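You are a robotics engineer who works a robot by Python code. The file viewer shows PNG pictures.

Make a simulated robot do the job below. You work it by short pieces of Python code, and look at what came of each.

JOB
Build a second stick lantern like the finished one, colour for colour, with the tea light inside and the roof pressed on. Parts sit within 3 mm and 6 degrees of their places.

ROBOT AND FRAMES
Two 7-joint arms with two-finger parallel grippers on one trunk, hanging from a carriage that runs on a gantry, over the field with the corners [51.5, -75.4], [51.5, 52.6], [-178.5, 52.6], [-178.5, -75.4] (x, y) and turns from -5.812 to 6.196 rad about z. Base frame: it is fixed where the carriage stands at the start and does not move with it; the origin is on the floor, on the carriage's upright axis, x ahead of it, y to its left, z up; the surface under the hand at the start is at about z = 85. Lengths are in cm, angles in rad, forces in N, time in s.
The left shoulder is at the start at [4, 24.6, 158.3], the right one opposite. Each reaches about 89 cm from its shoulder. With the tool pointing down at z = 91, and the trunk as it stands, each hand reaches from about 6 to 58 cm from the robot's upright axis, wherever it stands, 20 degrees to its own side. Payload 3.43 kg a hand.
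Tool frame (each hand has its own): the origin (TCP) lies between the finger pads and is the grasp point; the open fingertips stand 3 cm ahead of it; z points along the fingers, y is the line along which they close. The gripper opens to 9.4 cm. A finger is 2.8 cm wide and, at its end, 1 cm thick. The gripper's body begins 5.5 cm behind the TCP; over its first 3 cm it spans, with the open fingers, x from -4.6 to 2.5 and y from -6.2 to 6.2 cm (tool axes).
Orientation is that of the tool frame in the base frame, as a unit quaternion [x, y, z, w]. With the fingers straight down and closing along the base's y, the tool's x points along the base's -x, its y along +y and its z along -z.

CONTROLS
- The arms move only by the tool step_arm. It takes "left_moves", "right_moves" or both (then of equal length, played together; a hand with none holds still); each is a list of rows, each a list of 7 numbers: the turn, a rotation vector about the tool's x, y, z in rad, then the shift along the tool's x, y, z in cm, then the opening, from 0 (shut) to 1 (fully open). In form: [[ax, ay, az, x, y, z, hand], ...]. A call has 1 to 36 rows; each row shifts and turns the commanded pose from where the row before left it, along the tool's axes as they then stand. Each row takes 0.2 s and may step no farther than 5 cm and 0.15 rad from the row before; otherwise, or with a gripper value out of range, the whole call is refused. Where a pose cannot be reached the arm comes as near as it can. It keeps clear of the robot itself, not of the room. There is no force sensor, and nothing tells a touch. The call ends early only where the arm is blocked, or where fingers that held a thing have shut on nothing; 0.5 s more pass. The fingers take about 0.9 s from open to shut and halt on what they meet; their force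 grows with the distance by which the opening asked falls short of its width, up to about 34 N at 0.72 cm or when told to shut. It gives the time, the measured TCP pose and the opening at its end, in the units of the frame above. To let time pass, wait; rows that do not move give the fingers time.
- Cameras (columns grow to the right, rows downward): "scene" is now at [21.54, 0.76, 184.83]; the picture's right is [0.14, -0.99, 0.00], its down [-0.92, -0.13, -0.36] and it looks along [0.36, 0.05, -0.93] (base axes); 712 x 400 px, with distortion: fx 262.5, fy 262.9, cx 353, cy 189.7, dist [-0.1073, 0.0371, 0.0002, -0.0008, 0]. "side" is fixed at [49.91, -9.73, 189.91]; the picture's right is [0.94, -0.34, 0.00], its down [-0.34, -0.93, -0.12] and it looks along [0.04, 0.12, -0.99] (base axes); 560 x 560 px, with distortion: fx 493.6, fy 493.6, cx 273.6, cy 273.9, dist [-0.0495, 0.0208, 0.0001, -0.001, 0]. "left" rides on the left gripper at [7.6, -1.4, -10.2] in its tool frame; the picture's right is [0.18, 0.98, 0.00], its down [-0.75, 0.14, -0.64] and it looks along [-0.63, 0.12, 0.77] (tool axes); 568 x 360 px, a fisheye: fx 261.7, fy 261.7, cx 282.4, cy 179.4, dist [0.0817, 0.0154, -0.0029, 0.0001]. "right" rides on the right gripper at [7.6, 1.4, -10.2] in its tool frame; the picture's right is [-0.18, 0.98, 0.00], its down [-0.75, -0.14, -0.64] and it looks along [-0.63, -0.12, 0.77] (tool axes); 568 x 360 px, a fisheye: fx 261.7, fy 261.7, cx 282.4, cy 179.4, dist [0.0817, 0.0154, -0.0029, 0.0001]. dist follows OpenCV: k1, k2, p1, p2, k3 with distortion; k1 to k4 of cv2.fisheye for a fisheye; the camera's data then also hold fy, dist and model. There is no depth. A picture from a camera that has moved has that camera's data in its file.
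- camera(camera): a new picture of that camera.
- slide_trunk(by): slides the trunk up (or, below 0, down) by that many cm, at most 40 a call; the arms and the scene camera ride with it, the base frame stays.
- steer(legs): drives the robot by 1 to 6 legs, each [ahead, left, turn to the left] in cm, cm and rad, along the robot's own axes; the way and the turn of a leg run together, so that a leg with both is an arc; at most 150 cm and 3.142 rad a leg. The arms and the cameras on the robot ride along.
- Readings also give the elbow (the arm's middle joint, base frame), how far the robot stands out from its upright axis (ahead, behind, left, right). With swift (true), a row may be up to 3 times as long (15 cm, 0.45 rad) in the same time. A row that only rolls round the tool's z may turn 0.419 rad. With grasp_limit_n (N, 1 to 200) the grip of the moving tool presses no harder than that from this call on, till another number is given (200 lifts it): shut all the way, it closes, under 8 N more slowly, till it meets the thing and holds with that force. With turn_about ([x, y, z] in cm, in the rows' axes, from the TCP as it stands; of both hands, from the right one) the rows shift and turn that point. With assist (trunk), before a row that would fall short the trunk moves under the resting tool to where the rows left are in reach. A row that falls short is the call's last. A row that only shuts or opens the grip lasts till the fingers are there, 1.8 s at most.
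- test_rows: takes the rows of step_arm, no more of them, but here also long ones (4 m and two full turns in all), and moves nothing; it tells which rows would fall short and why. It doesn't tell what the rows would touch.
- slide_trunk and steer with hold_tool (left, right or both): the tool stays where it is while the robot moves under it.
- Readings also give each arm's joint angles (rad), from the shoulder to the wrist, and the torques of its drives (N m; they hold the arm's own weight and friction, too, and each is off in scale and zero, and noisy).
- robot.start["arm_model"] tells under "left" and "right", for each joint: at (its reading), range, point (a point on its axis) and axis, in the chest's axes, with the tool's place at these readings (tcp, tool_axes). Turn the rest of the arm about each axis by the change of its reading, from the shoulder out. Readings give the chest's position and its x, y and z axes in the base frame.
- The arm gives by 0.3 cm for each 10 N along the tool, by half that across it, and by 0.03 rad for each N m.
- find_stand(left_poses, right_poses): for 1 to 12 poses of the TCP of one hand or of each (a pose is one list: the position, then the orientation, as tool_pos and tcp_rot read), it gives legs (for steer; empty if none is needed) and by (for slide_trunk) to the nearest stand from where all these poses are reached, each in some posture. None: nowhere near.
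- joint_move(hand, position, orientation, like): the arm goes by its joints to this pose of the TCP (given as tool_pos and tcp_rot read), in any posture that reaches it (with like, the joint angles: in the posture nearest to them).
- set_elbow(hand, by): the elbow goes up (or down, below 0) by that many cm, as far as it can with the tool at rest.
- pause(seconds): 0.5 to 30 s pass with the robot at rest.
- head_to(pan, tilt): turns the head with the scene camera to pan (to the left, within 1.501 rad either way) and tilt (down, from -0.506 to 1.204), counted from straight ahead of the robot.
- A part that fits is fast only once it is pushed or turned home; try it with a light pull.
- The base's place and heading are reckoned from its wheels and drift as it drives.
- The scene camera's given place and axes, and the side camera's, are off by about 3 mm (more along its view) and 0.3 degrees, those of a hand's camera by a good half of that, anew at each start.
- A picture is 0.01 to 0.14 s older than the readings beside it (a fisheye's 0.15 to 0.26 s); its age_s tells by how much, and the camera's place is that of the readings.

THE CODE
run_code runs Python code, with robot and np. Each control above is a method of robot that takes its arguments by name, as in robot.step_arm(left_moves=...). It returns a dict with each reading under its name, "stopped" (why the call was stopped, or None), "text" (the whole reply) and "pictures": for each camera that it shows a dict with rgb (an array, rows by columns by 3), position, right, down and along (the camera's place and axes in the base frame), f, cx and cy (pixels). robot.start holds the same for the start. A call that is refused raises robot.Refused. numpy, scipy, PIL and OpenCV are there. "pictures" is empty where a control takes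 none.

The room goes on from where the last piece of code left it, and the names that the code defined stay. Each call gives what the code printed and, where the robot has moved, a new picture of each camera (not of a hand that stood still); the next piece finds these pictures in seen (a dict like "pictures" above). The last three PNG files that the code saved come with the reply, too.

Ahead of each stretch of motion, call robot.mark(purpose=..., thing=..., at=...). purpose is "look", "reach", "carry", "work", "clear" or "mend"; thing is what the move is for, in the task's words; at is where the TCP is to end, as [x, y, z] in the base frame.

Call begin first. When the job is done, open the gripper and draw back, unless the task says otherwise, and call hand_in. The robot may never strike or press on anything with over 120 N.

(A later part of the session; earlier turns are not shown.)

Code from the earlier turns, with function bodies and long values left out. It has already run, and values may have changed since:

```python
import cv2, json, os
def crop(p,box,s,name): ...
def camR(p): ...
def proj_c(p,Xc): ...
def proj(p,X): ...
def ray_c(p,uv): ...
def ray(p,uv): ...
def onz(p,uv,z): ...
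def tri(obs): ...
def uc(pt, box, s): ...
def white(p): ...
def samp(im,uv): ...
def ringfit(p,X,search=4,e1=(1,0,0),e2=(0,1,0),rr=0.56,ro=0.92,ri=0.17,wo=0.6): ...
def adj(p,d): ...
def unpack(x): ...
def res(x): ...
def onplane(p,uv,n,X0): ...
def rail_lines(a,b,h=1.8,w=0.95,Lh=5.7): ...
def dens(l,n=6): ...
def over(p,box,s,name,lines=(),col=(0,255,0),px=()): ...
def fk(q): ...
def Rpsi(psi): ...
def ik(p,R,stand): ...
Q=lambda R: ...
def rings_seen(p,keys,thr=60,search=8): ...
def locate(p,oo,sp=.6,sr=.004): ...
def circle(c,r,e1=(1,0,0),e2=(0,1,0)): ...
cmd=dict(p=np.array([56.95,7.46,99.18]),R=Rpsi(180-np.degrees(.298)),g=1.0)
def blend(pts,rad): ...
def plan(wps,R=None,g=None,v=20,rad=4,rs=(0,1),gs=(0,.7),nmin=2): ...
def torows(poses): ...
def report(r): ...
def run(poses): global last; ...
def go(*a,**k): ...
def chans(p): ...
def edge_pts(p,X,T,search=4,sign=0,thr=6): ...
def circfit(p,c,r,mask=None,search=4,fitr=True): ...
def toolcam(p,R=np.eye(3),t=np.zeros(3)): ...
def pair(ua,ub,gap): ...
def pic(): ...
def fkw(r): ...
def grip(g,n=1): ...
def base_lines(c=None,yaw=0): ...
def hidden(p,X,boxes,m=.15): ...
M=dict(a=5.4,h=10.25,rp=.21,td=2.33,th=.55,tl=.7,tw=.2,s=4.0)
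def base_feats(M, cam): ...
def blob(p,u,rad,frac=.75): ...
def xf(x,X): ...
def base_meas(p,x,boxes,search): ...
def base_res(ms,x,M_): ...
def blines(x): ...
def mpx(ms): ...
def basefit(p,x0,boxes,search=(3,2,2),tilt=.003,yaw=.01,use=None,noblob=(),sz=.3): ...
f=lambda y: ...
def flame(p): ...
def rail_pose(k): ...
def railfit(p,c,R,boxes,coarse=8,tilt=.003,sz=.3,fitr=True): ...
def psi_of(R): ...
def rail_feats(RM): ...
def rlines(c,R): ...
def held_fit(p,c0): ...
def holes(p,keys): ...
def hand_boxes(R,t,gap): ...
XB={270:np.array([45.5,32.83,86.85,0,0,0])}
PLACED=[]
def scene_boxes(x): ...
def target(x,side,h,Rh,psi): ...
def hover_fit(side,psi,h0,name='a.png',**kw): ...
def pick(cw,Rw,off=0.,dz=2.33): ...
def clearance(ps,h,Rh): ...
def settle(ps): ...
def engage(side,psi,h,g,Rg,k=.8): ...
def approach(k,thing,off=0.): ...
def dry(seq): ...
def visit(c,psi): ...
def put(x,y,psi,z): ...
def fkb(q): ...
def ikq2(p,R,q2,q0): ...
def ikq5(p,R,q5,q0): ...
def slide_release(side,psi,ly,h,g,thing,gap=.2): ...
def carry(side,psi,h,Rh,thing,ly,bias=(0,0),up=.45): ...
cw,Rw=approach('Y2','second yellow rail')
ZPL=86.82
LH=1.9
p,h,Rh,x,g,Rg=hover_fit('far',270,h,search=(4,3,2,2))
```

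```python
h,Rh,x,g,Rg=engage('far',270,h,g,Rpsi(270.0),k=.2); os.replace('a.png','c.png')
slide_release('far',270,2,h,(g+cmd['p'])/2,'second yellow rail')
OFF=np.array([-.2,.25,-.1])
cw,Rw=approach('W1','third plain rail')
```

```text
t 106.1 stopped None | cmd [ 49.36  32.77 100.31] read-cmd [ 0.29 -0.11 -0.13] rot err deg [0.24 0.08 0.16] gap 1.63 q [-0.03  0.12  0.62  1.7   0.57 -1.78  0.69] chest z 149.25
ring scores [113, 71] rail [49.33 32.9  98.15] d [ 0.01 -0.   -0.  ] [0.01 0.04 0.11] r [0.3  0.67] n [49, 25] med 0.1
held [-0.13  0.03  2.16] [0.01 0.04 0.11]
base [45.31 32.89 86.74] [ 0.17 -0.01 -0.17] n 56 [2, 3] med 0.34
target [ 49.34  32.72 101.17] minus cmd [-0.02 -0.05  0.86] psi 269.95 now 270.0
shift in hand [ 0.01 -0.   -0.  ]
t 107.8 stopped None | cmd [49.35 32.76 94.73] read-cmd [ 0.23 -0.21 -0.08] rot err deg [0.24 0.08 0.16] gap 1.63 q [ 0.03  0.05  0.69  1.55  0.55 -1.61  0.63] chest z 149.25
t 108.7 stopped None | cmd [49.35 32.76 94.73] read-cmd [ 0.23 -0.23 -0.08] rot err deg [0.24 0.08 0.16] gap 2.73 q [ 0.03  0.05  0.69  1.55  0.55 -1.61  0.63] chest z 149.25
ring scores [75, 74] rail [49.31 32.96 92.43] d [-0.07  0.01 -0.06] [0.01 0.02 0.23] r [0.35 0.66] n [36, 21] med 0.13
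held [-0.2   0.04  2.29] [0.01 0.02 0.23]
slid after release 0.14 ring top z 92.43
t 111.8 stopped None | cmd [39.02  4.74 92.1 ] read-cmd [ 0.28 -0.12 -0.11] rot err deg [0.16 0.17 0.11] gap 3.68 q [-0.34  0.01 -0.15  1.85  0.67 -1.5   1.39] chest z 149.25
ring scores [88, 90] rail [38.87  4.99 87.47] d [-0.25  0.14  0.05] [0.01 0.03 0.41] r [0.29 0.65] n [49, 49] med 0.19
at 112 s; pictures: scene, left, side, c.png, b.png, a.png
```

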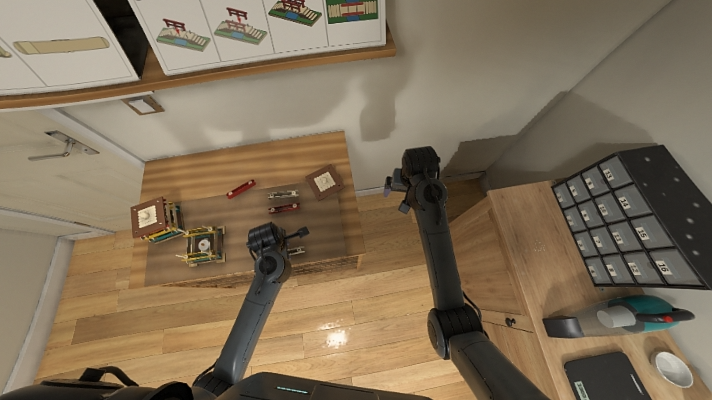

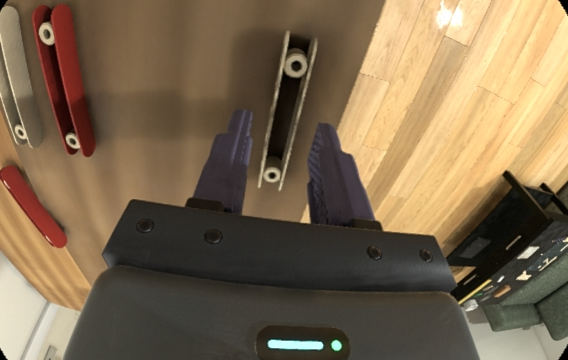

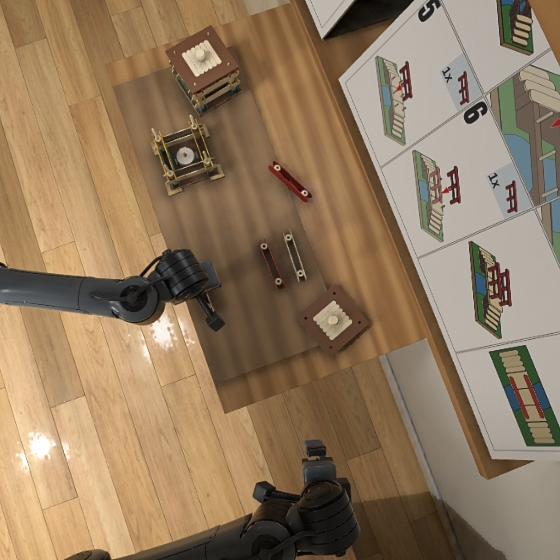

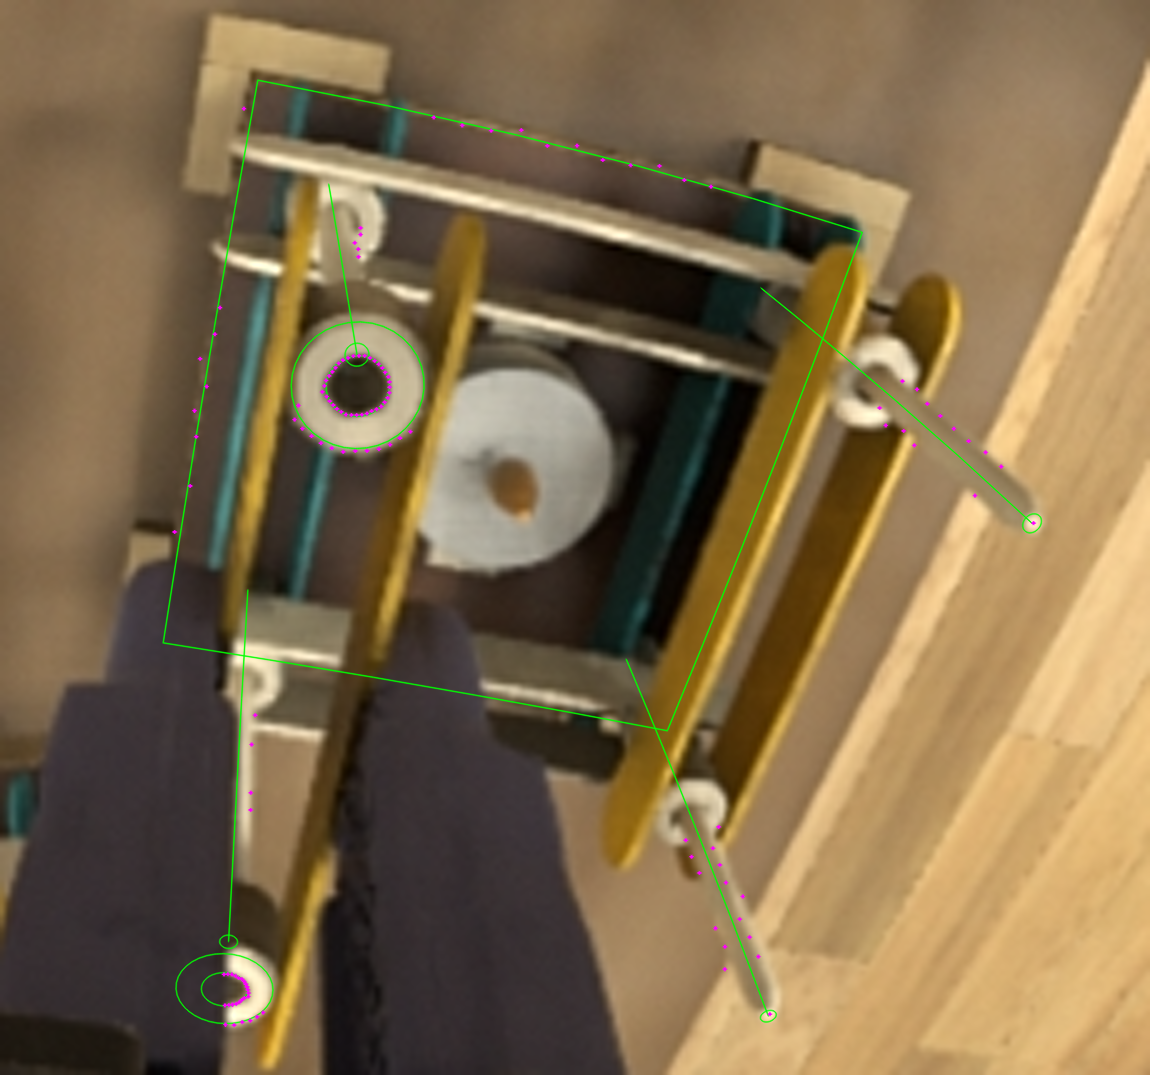

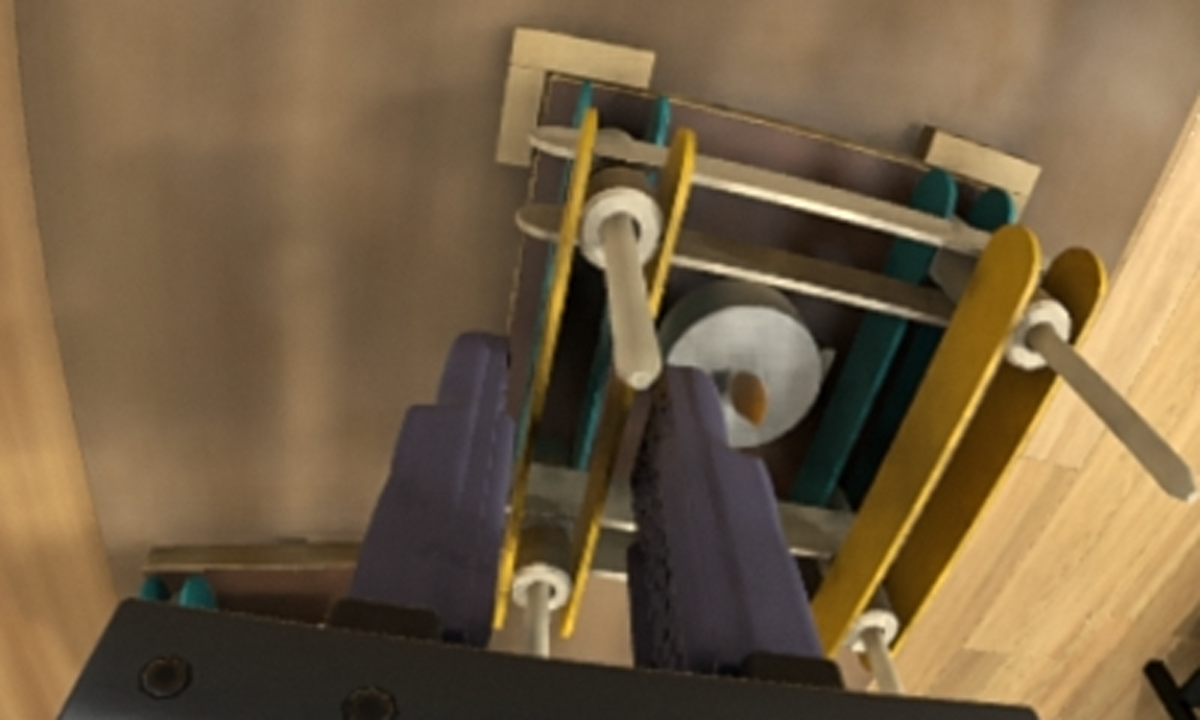

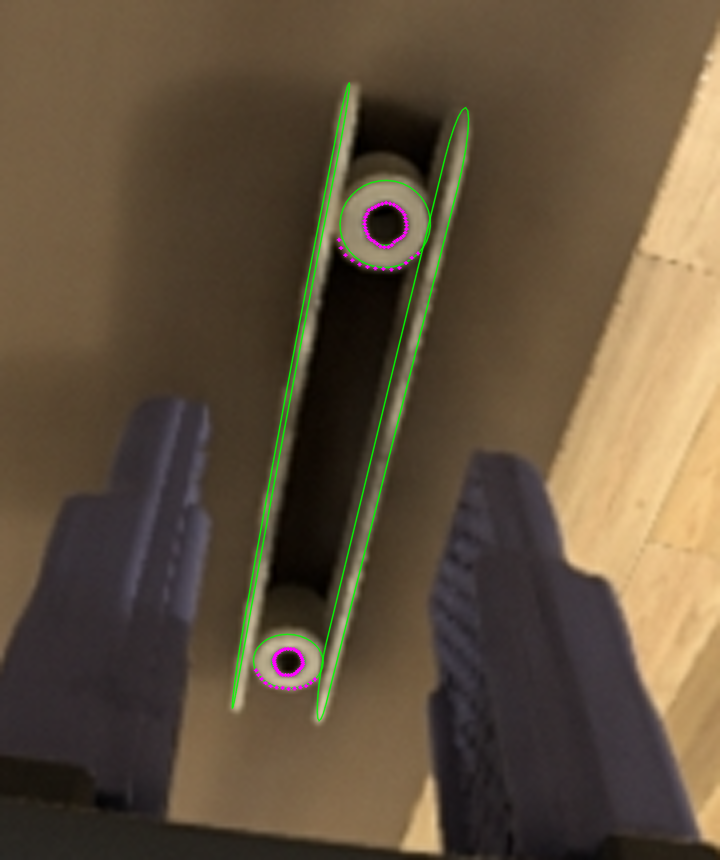

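```python
XB[360]=np.array([45.22,32.66,86.68,0.001,.002,.0])
h,Rh=pick(cw,Rw,dz=2.25)
carry('left',360,h,Rh,'third plain rail',3,up=.5)
p,h,Rh,x,g,Rg=hover_fit('left',360,h,search=(4,3,2,2))
```

```text
t 114.4 stopped None | cmd [38.92  4.99 89.72] read-cmd [ 0.22 -0.09 -0.05] rot err deg [ 0.07  0.41 -0.06] gap 1.64 q [-0.34 -0.06 -0.08  1.78  0.62 -1.43  1.33] chest z 149.25
ring scores [90, 46] rail [38.89  4.77 87.56] d [ 0.22 -0.01  0.01] [0.   0.03 0.11] r [0.29 0.66] n [49, 28] med 0.11
held [0.22 0.04 2.16] [0.   0.03 0.11]
least distance to posts on the way 1.97
t 118.2 stopped None | cmd [ 45.02  36.69 101.61] read-cmd [ 0.32 -0.02  0.05] rot err deg [0.   0.   0.12] gap 1.64 q [-0.14  0.26  0.55  1.71  1.11 -1.9   1.82] chest z 149.25
ring scores [69, 52] rail [45.26 36.65 99.51] d [ 0.02 -0.01 -0.05] [-0.01  0.    0.1 ] r [0.3  0.64] n [49, 27] med 0.17
held [0.24 0.03 2.1 ] [-0.01  0.    0.1 ]
base [45.17 32.59 86.64] [ 0.01  0.01 -0.57] n 54 [1, 2] med 0.21
target [ 44.97  36.62 101.01] minus cmd [-0.05 -0.07 -0.6 ] psi 359.53 now 0.11
at 118 s; pictures: scene, left, side, a.png
```

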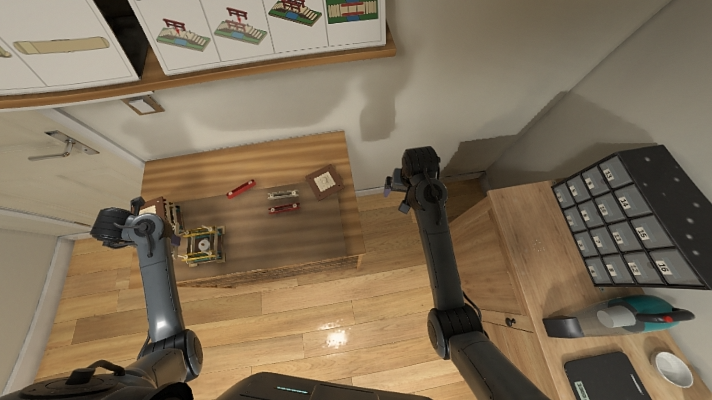

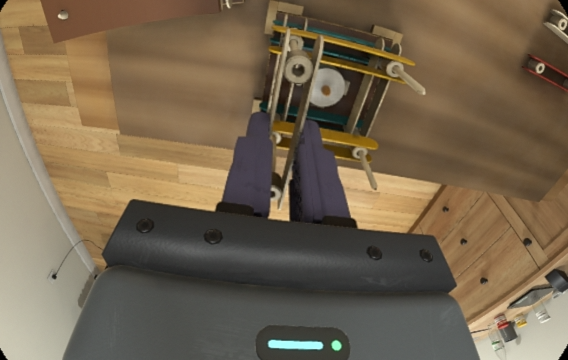

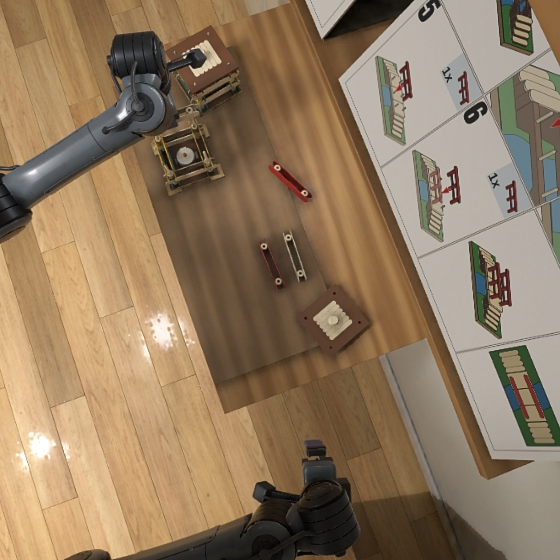

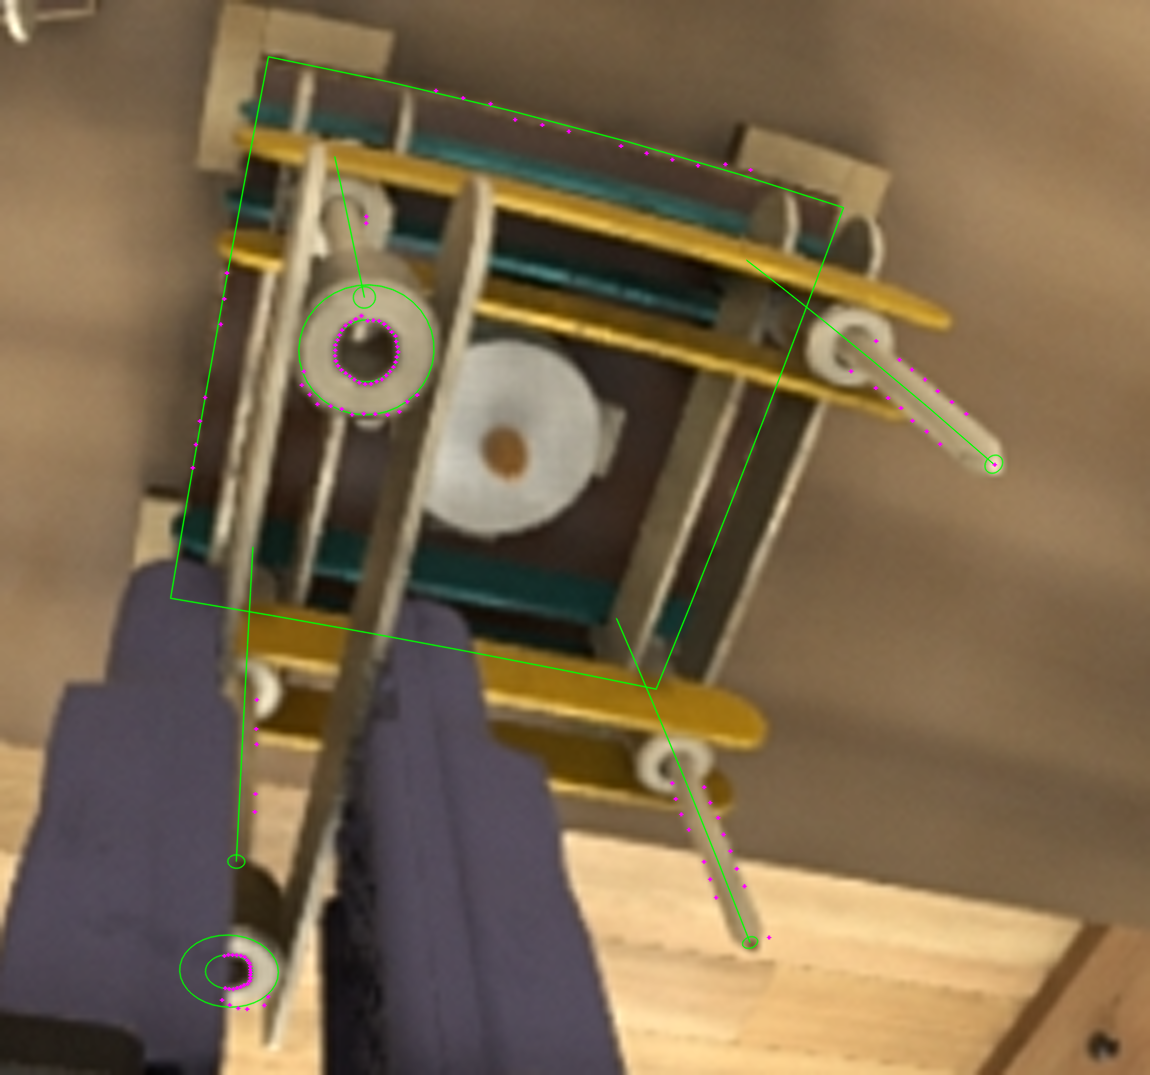

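```python
XB[360]=x.copy()
h,Rh,x,g,Rg=engage('left',360,h,g,Rpsi(359.75),k=.6); os.replace('a.png','c.png')
slide_release('left',360,3,h,g,'third plain rail')
cw,Rw=approach('W4','fourth plain rail')
```

```text
t 119.7 stopped None | cmd [ 44.99  36.65 100.21] read-cmd [ 0.19 -0.09 -0.08] rot err deg [-0.11  0.11  0.48] gap 1.64 q [-0.12  0.23  0.57  1.67  1.11 -1.85  1.78] chest z 149.25
ring scores [64, 50] rail [45.22 36.62 98.1 ] d [-0.01 -0.01  0.01] [-0.01  0.01  0.11] r [0.3  0.63] n [49, 27] med 0.11
held [0.23 0.03 2.11] [-0.01  0.01  0.11]
base [45.07 32.64 86.77] [-0.05  0.55 -0.47] n 51 [1, 2] med 0.2
target [ 44.97  36.68 101.15] minus cmd [-0.02  0.03  0.94] psi 359.64 now 359.75
shift in hand [-0.01 -0.01  0.01]
t 120.9 stopped None | cmd [44.98 36.66 96.58] read-cmd [ 0.46 -0.27 -0.06] rot err deg [-0.11  0.11  0.48] gap 1.64 q [-0.02  0.14  0.66  1.57  1.1  -1.71  1.68] chest z 149.25
t 121.6 stopped None | cmd [44.98 36.66 96.58] read-cmd [ 0.22 -0.17 -0.01] rot err deg [-0.11  0.   -0.09] gap 2.73 q [-0.03  0.13  0.66  1.57  1.1  -1.71  1.67] chest z 149.25
ring scores [34, 53] rail [45.21 36.72 94.22] d [-0.   -0.09  0.05] [ 0.   -0.    0.14] r [0.35 0.63] n [33, 15] med 0.11
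held [ 0.23 -0.06  2.36] [ 0.   -0.    0.14]
slid after release 0.25 ring top z 94.22
t 125.4 stopped None | cmd [59.76  4.72 92.1 ] read-cmd [ 0.37  0.   -0.02] rot err deg [0.01 0.32 0.28] gap 3.58 q [ 0.26 -0.03  0.09  1.23  0.52 -1.48  1.24] chest z 149.25
ring scores [76, 103] rail [59.68  4.7  87.59] d [ 0.02  0.08 -0.06] [0.   0.03 0.5 ] r [0.29 0.64] n [49, 49] med 0.11
at 125 s; pictures: scene, left, side, c.png, b.png, a.png
```

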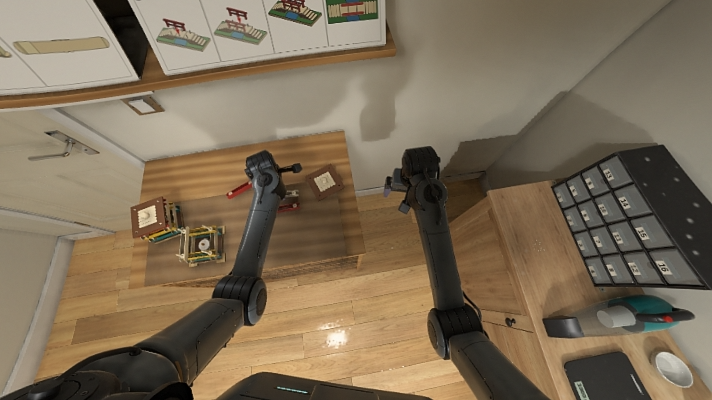

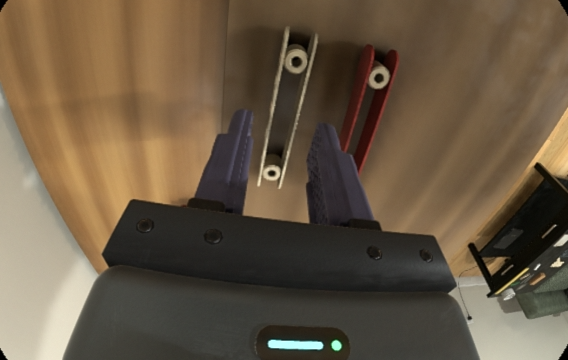

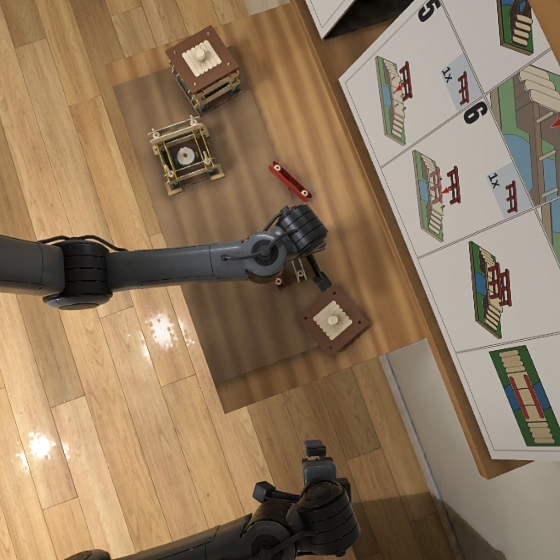

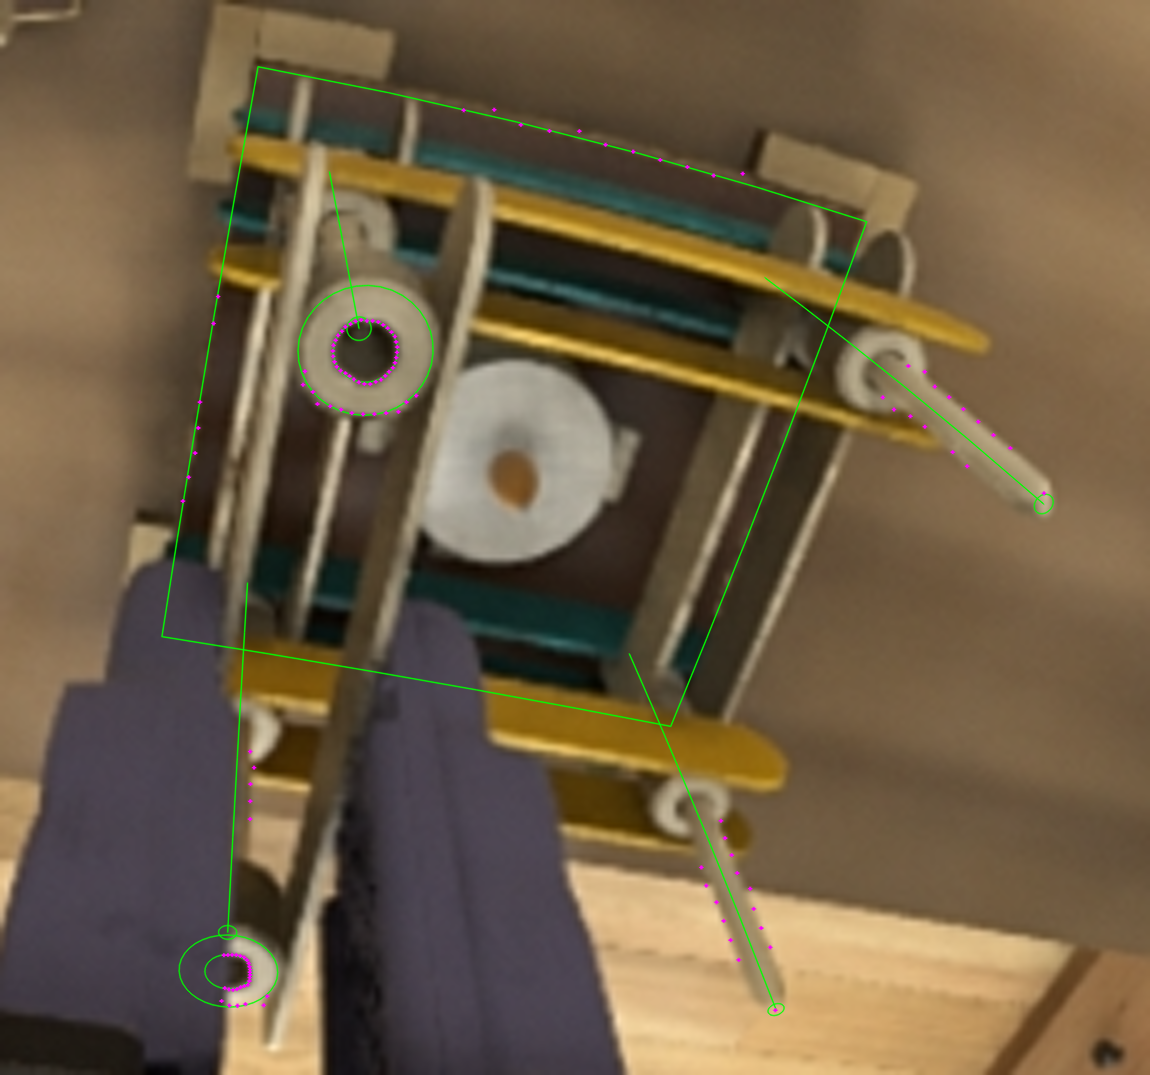

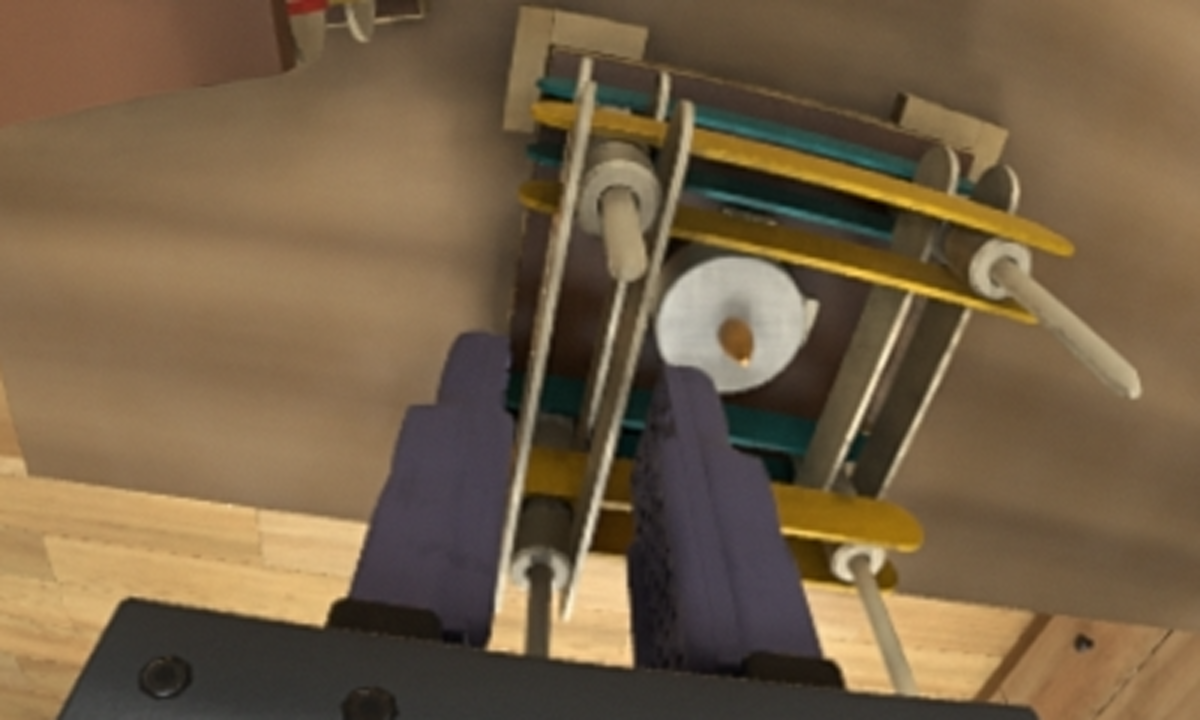

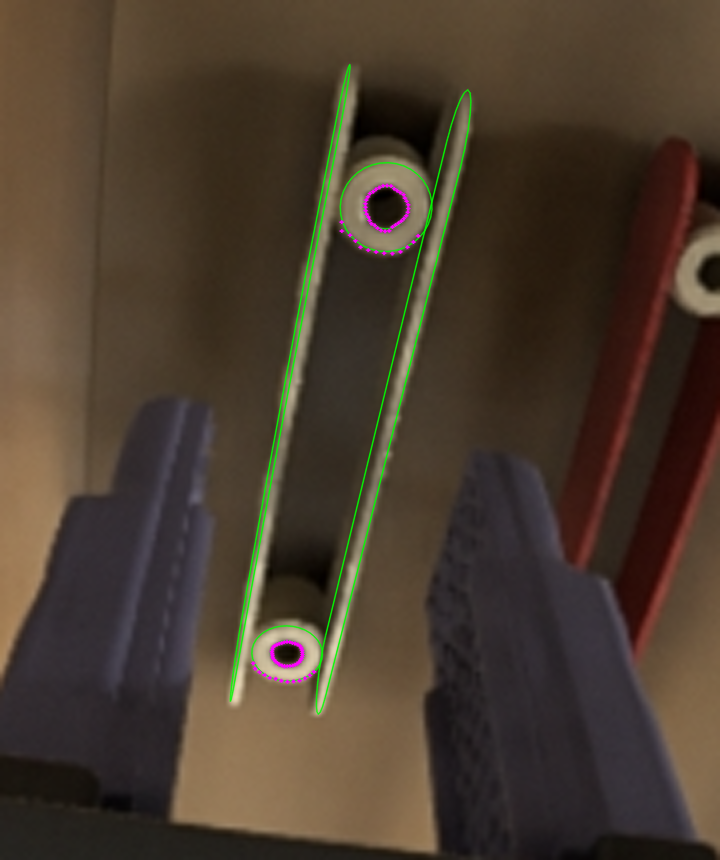

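```python
XB[360]=np.array([45.2,32.66,86.72,0.0,.001,-.005])
h,Rh=pick(cw,Rw,dz=2.2)
carry('right',360,h,Rh,'fourth plain rail',3,up=.45)
p,h,Rh,x,g,Rg=hover_fit('right',360,h,search=(4,3,2,2))
```

```text
t 128.5 stopped None | cmd [59.73  4.7  89.79] read-cmd [ 0.28 -0.08 -0.19] rot err deg [0.   0.16 0.02] gap 1.65 q [ 0.28 -0.05  0.13  1.15  0.49 -1.4   1.24] chest z 149.25
ring scores [72, 55] rail [59.67  4.82 87.71] d [-0.12  0.01 -0.02] [0.01 0.03 0.12] r [0.3  0.63] n [49, 28] med 0.18
held [-0.12  0.06  2.08] [0.01 0.03 0.12]
least distance to posts on the way 2.0
t 132.3 stopped None | cmd [ 45.31  28.72 101.52] read-cmd [ 0.29 -0.17 -0.11] rot err deg [ 0.23 -0.    0.17] gap 1.65 q [-0.21  0.24  0.34  1.85  1.09 -1.9   2.08] chest z 149.24
ring scores [76, 44] rail [45.21 28.68 99.48] d [ 0.02 -0.03 -0.04] [ 0.    0.01 -0.04] r [0.3  0.64] n [49, 21] med 0.09
held [-0.1   0.03  2.04] [ 0.    0.01 -0.04]
base [45.21 32.66 86.86] [ 0.01 -0.25 -0.41] n 33 [0, 3] med 0.27
target [ 45.23  28.69 101.17] minus cmd [-0.08 -0.03 -0.35] psi 359.55 now 359.83
at 132 s; pictures: scene, left, side, a.png
```

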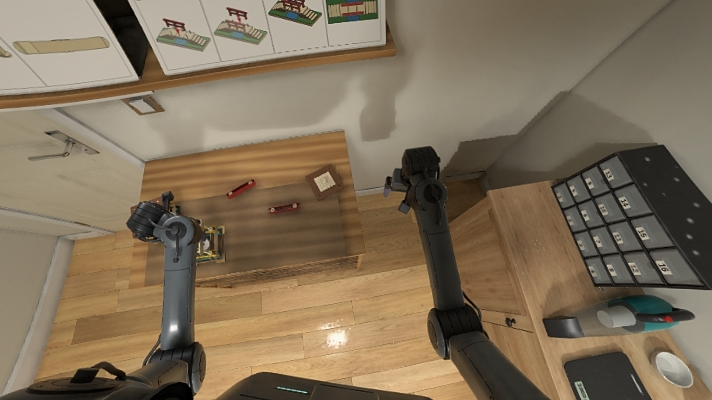

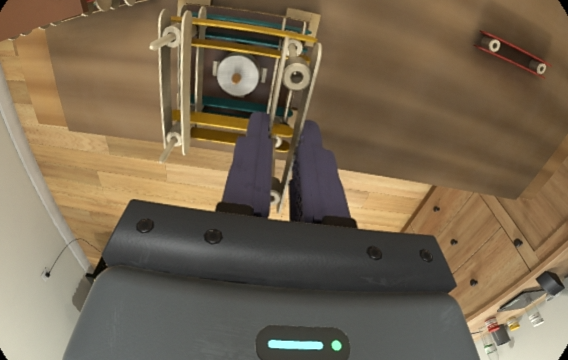

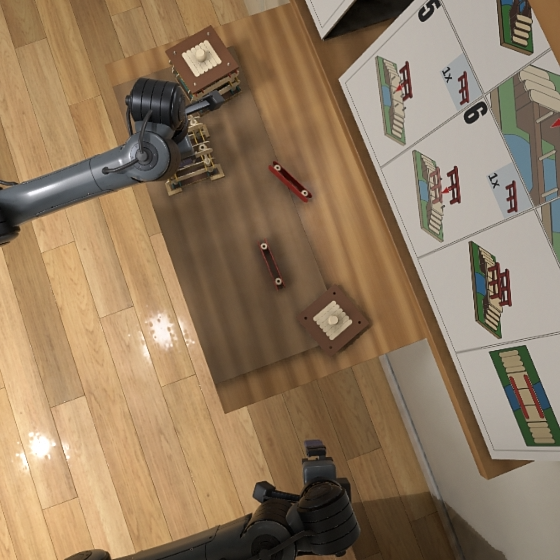

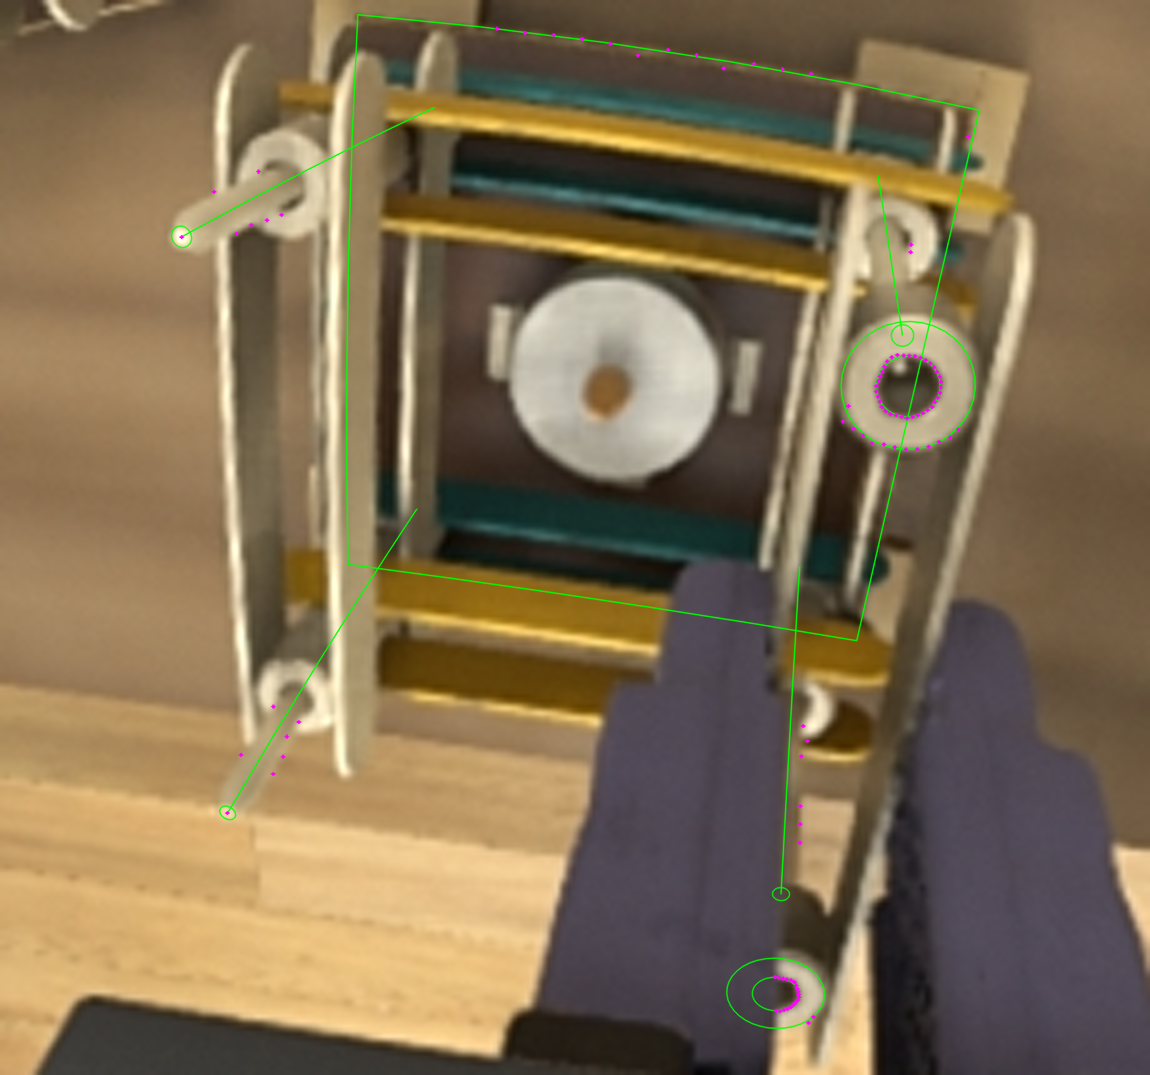

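```python
XB[360]=x.copy()
h,Rh,x,g,Rg=engage('right',360,h,g,Rpsi(359.65),k=.7); os.replace('a.png','c.png')
slide_release('right',360,3,h,g,'fourth plain rail')
OFF=np.array([-.25,.25,-.05])
cw,Rw=approach('R1','first red rail')
```

```text
t 133.4 stopped None | cmd [ 45.26  28.7  100.37] read-cmd [ 0.34 -0.19 -0.01] rot err deg [ 0.23 -0.    0.35] gap 1.65 q [-0.19  0.21  0.35  1.82  1.1  -1.86  2.05] chest z 149.23
ring scores [73, 43] rail [45.15 28.66 98.32] d [-0.01  0.    0.01] [ 0.01  0.01 -0.04] r [0.3  0.63] n [49, 22] med 0.11
held [-0.11  0.04  2.05] [ 0.01  0.01 -0.04]
base [45.25 32.65 86.76] [ 0.02 -0.37 -0.47] n 33 [0, 3] med 0.23
target [ 45.25  28.68 101.08] minus cmd [-0.01 -0.02  0.71] psi 359.49 now 359.65
shift in hand [-0.01  0.    0.01]
t 134.8 stopped None | cmd [45.25 28.69 96.52] read-cmd [ 0.22 -0.11 -0.  ] rot err deg [ 0.23 -0.12  0.24] gap 1.65 q [-0.12  0.09  0.45  1.71  1.1  -1.71  1.91] chest z 149.24
t 135.5 stopped None | cmd [45.25 28.69 96.52] read-cmd [ 0.37 -0.04 -0.19] rot err deg [0.23 0.34 0.35] gap 2.74 q [-0.12  0.1   0.44  1.7   1.1  -1.72  1.92] chest z 149.23
ring scores [36, 72] rail [45.11 28.48 94.31] d [-0.04  0.17 -0.04] [0.   0.01 0.36] r [0.34 0.63] n [34, 29] med 0.25
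held [-0.14  0.21  2.21] [0.   0.01 0.36]
slid after release 0.16 ring top z 94.31
t 139.1 stopped None | cmd [54.53  4.73 92.1 ] read-cmd [ 0.37  0.02 -0.24] rot err deg [0.07 0.41 0.13] gap 3.67 q [ 0.1  -0.02  0.03  1.43  0.53 -1.52  1.36] chest z 149.24
ring scores [110, 130] rail [54.37  4.87 87.48] d [-0.14  0.15  0.08] [-0.01  0.02  0.42] r [0.28 0.66] n [49, 49] med 0.1
at 139 s; pictures: scene, left, side, c.png, b.png, a.png
```

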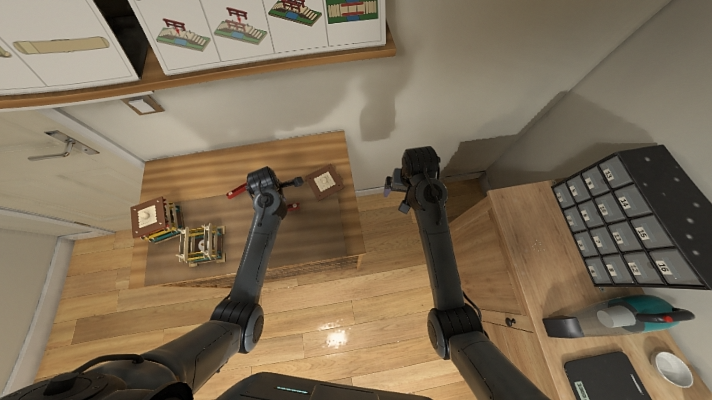

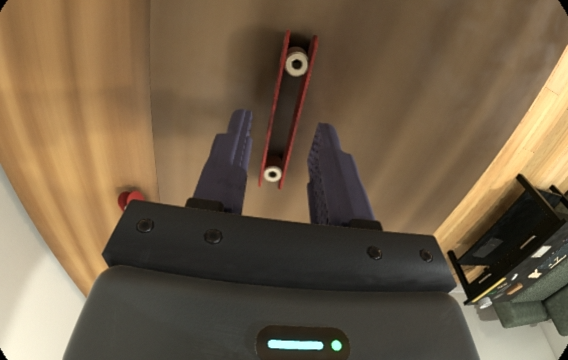

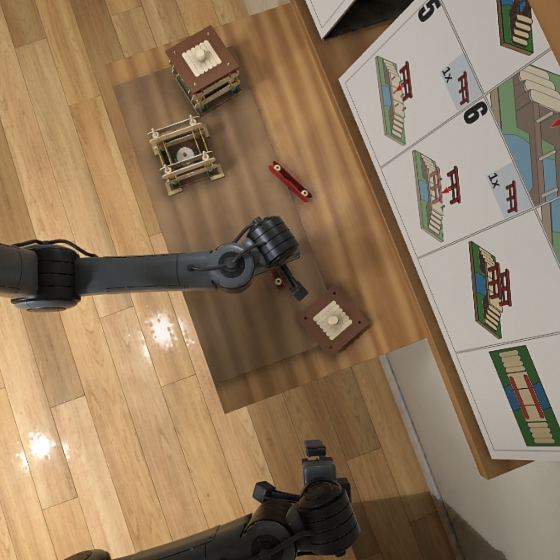

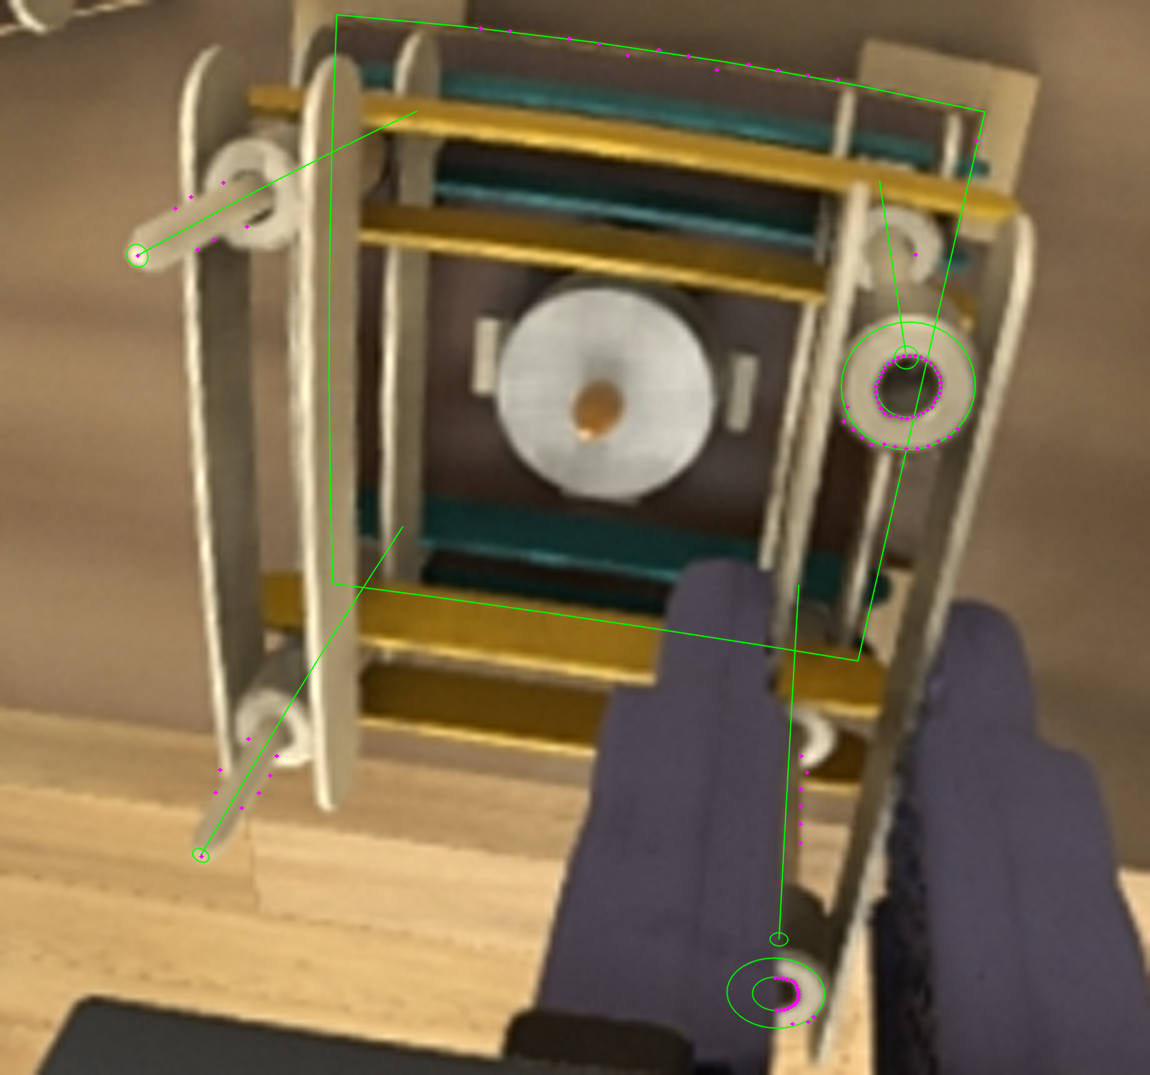

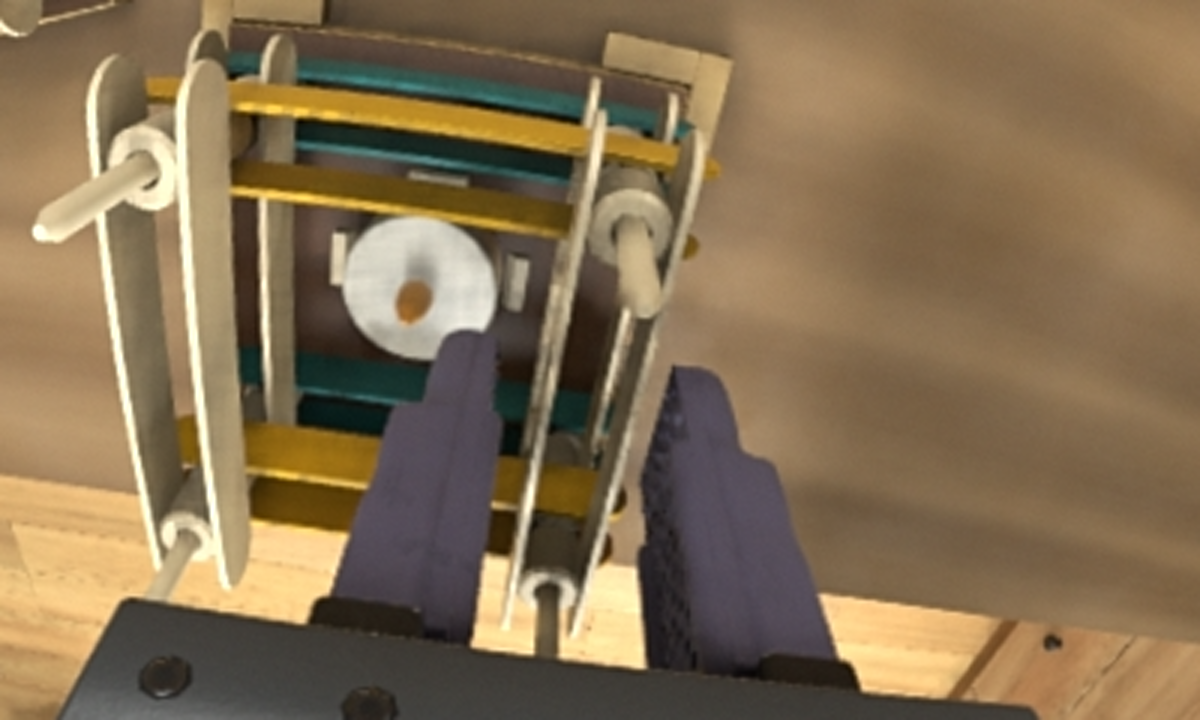

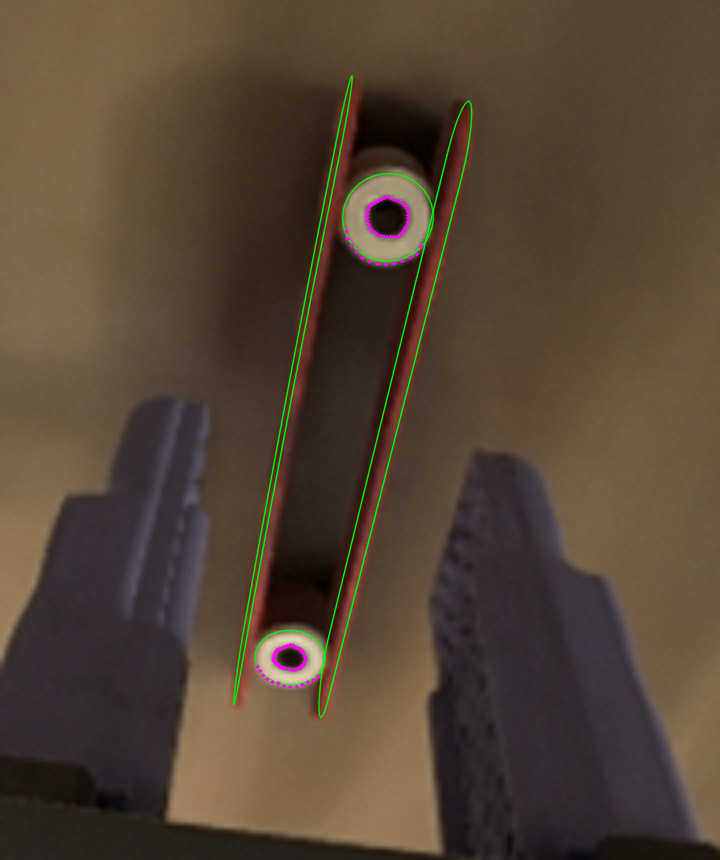

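```python
XB[270]=np.array([45.32,32.9,86.68,0,-.001,-.002])
h,Rh=pick(cw,Rw,dz=2.28)
carry('near',270,h,Rh,'first red rail',4,up=.45)
p,h,Rh,x,g,Rg=hover_fit('near',270,h,search=(4,3,2,2))
```

```text
t 141.9 stopped None | cmd [54.42  4.87 89.76] read-cmd [ 0.35  0.03 -0.17] rot err deg [ 0.07  0.41 -0.11] gap 1.65 q [ 0.11 -0.05  0.07  1.35  0.5  -1.45  1.33] chest z 149.24
ring scores [96, 69] rail [54.36  4.81 87.69] d [ 0.06  0.01 -0.11] [0.   0.02 0.41] r [0.3  0.63] n [49, 28] med 0.12
held [0.06 0.06 2.07] [0.   0.02 0.41]
least distance to posts on the way 1.96
t 145.1 stopped None | cmd [ 41.37  32.97 101.47] read-cmd [ 0.33 -0.12 -0.09] rot err deg [0.16 0.32 0.28] gap 1.65 q [-0.2   0.01  0.7   1.93  0.55 -1.82  0.65] chest z 149.23
ring scores [108, 73] rail [41.32 32.92 99.38] d [-0.01 -0.01  0.02] [0.01 0.03 0.11] r [0.3  0.63] n [46, 28] med 0.11
held [0.04 0.05 2.1 ] [0.01 0.03 0.11]
base [45.39 32.91 86.74] [ 0.04 -0.   -0.22] n 28 [0, 1] med 0.13
target [ 41.44  32.97 101.11] minus cmd [ 0.07 -0.   -0.36] psi 269.89 now 270.29
at 145 s; pictures: scene, left, side, a.png
```

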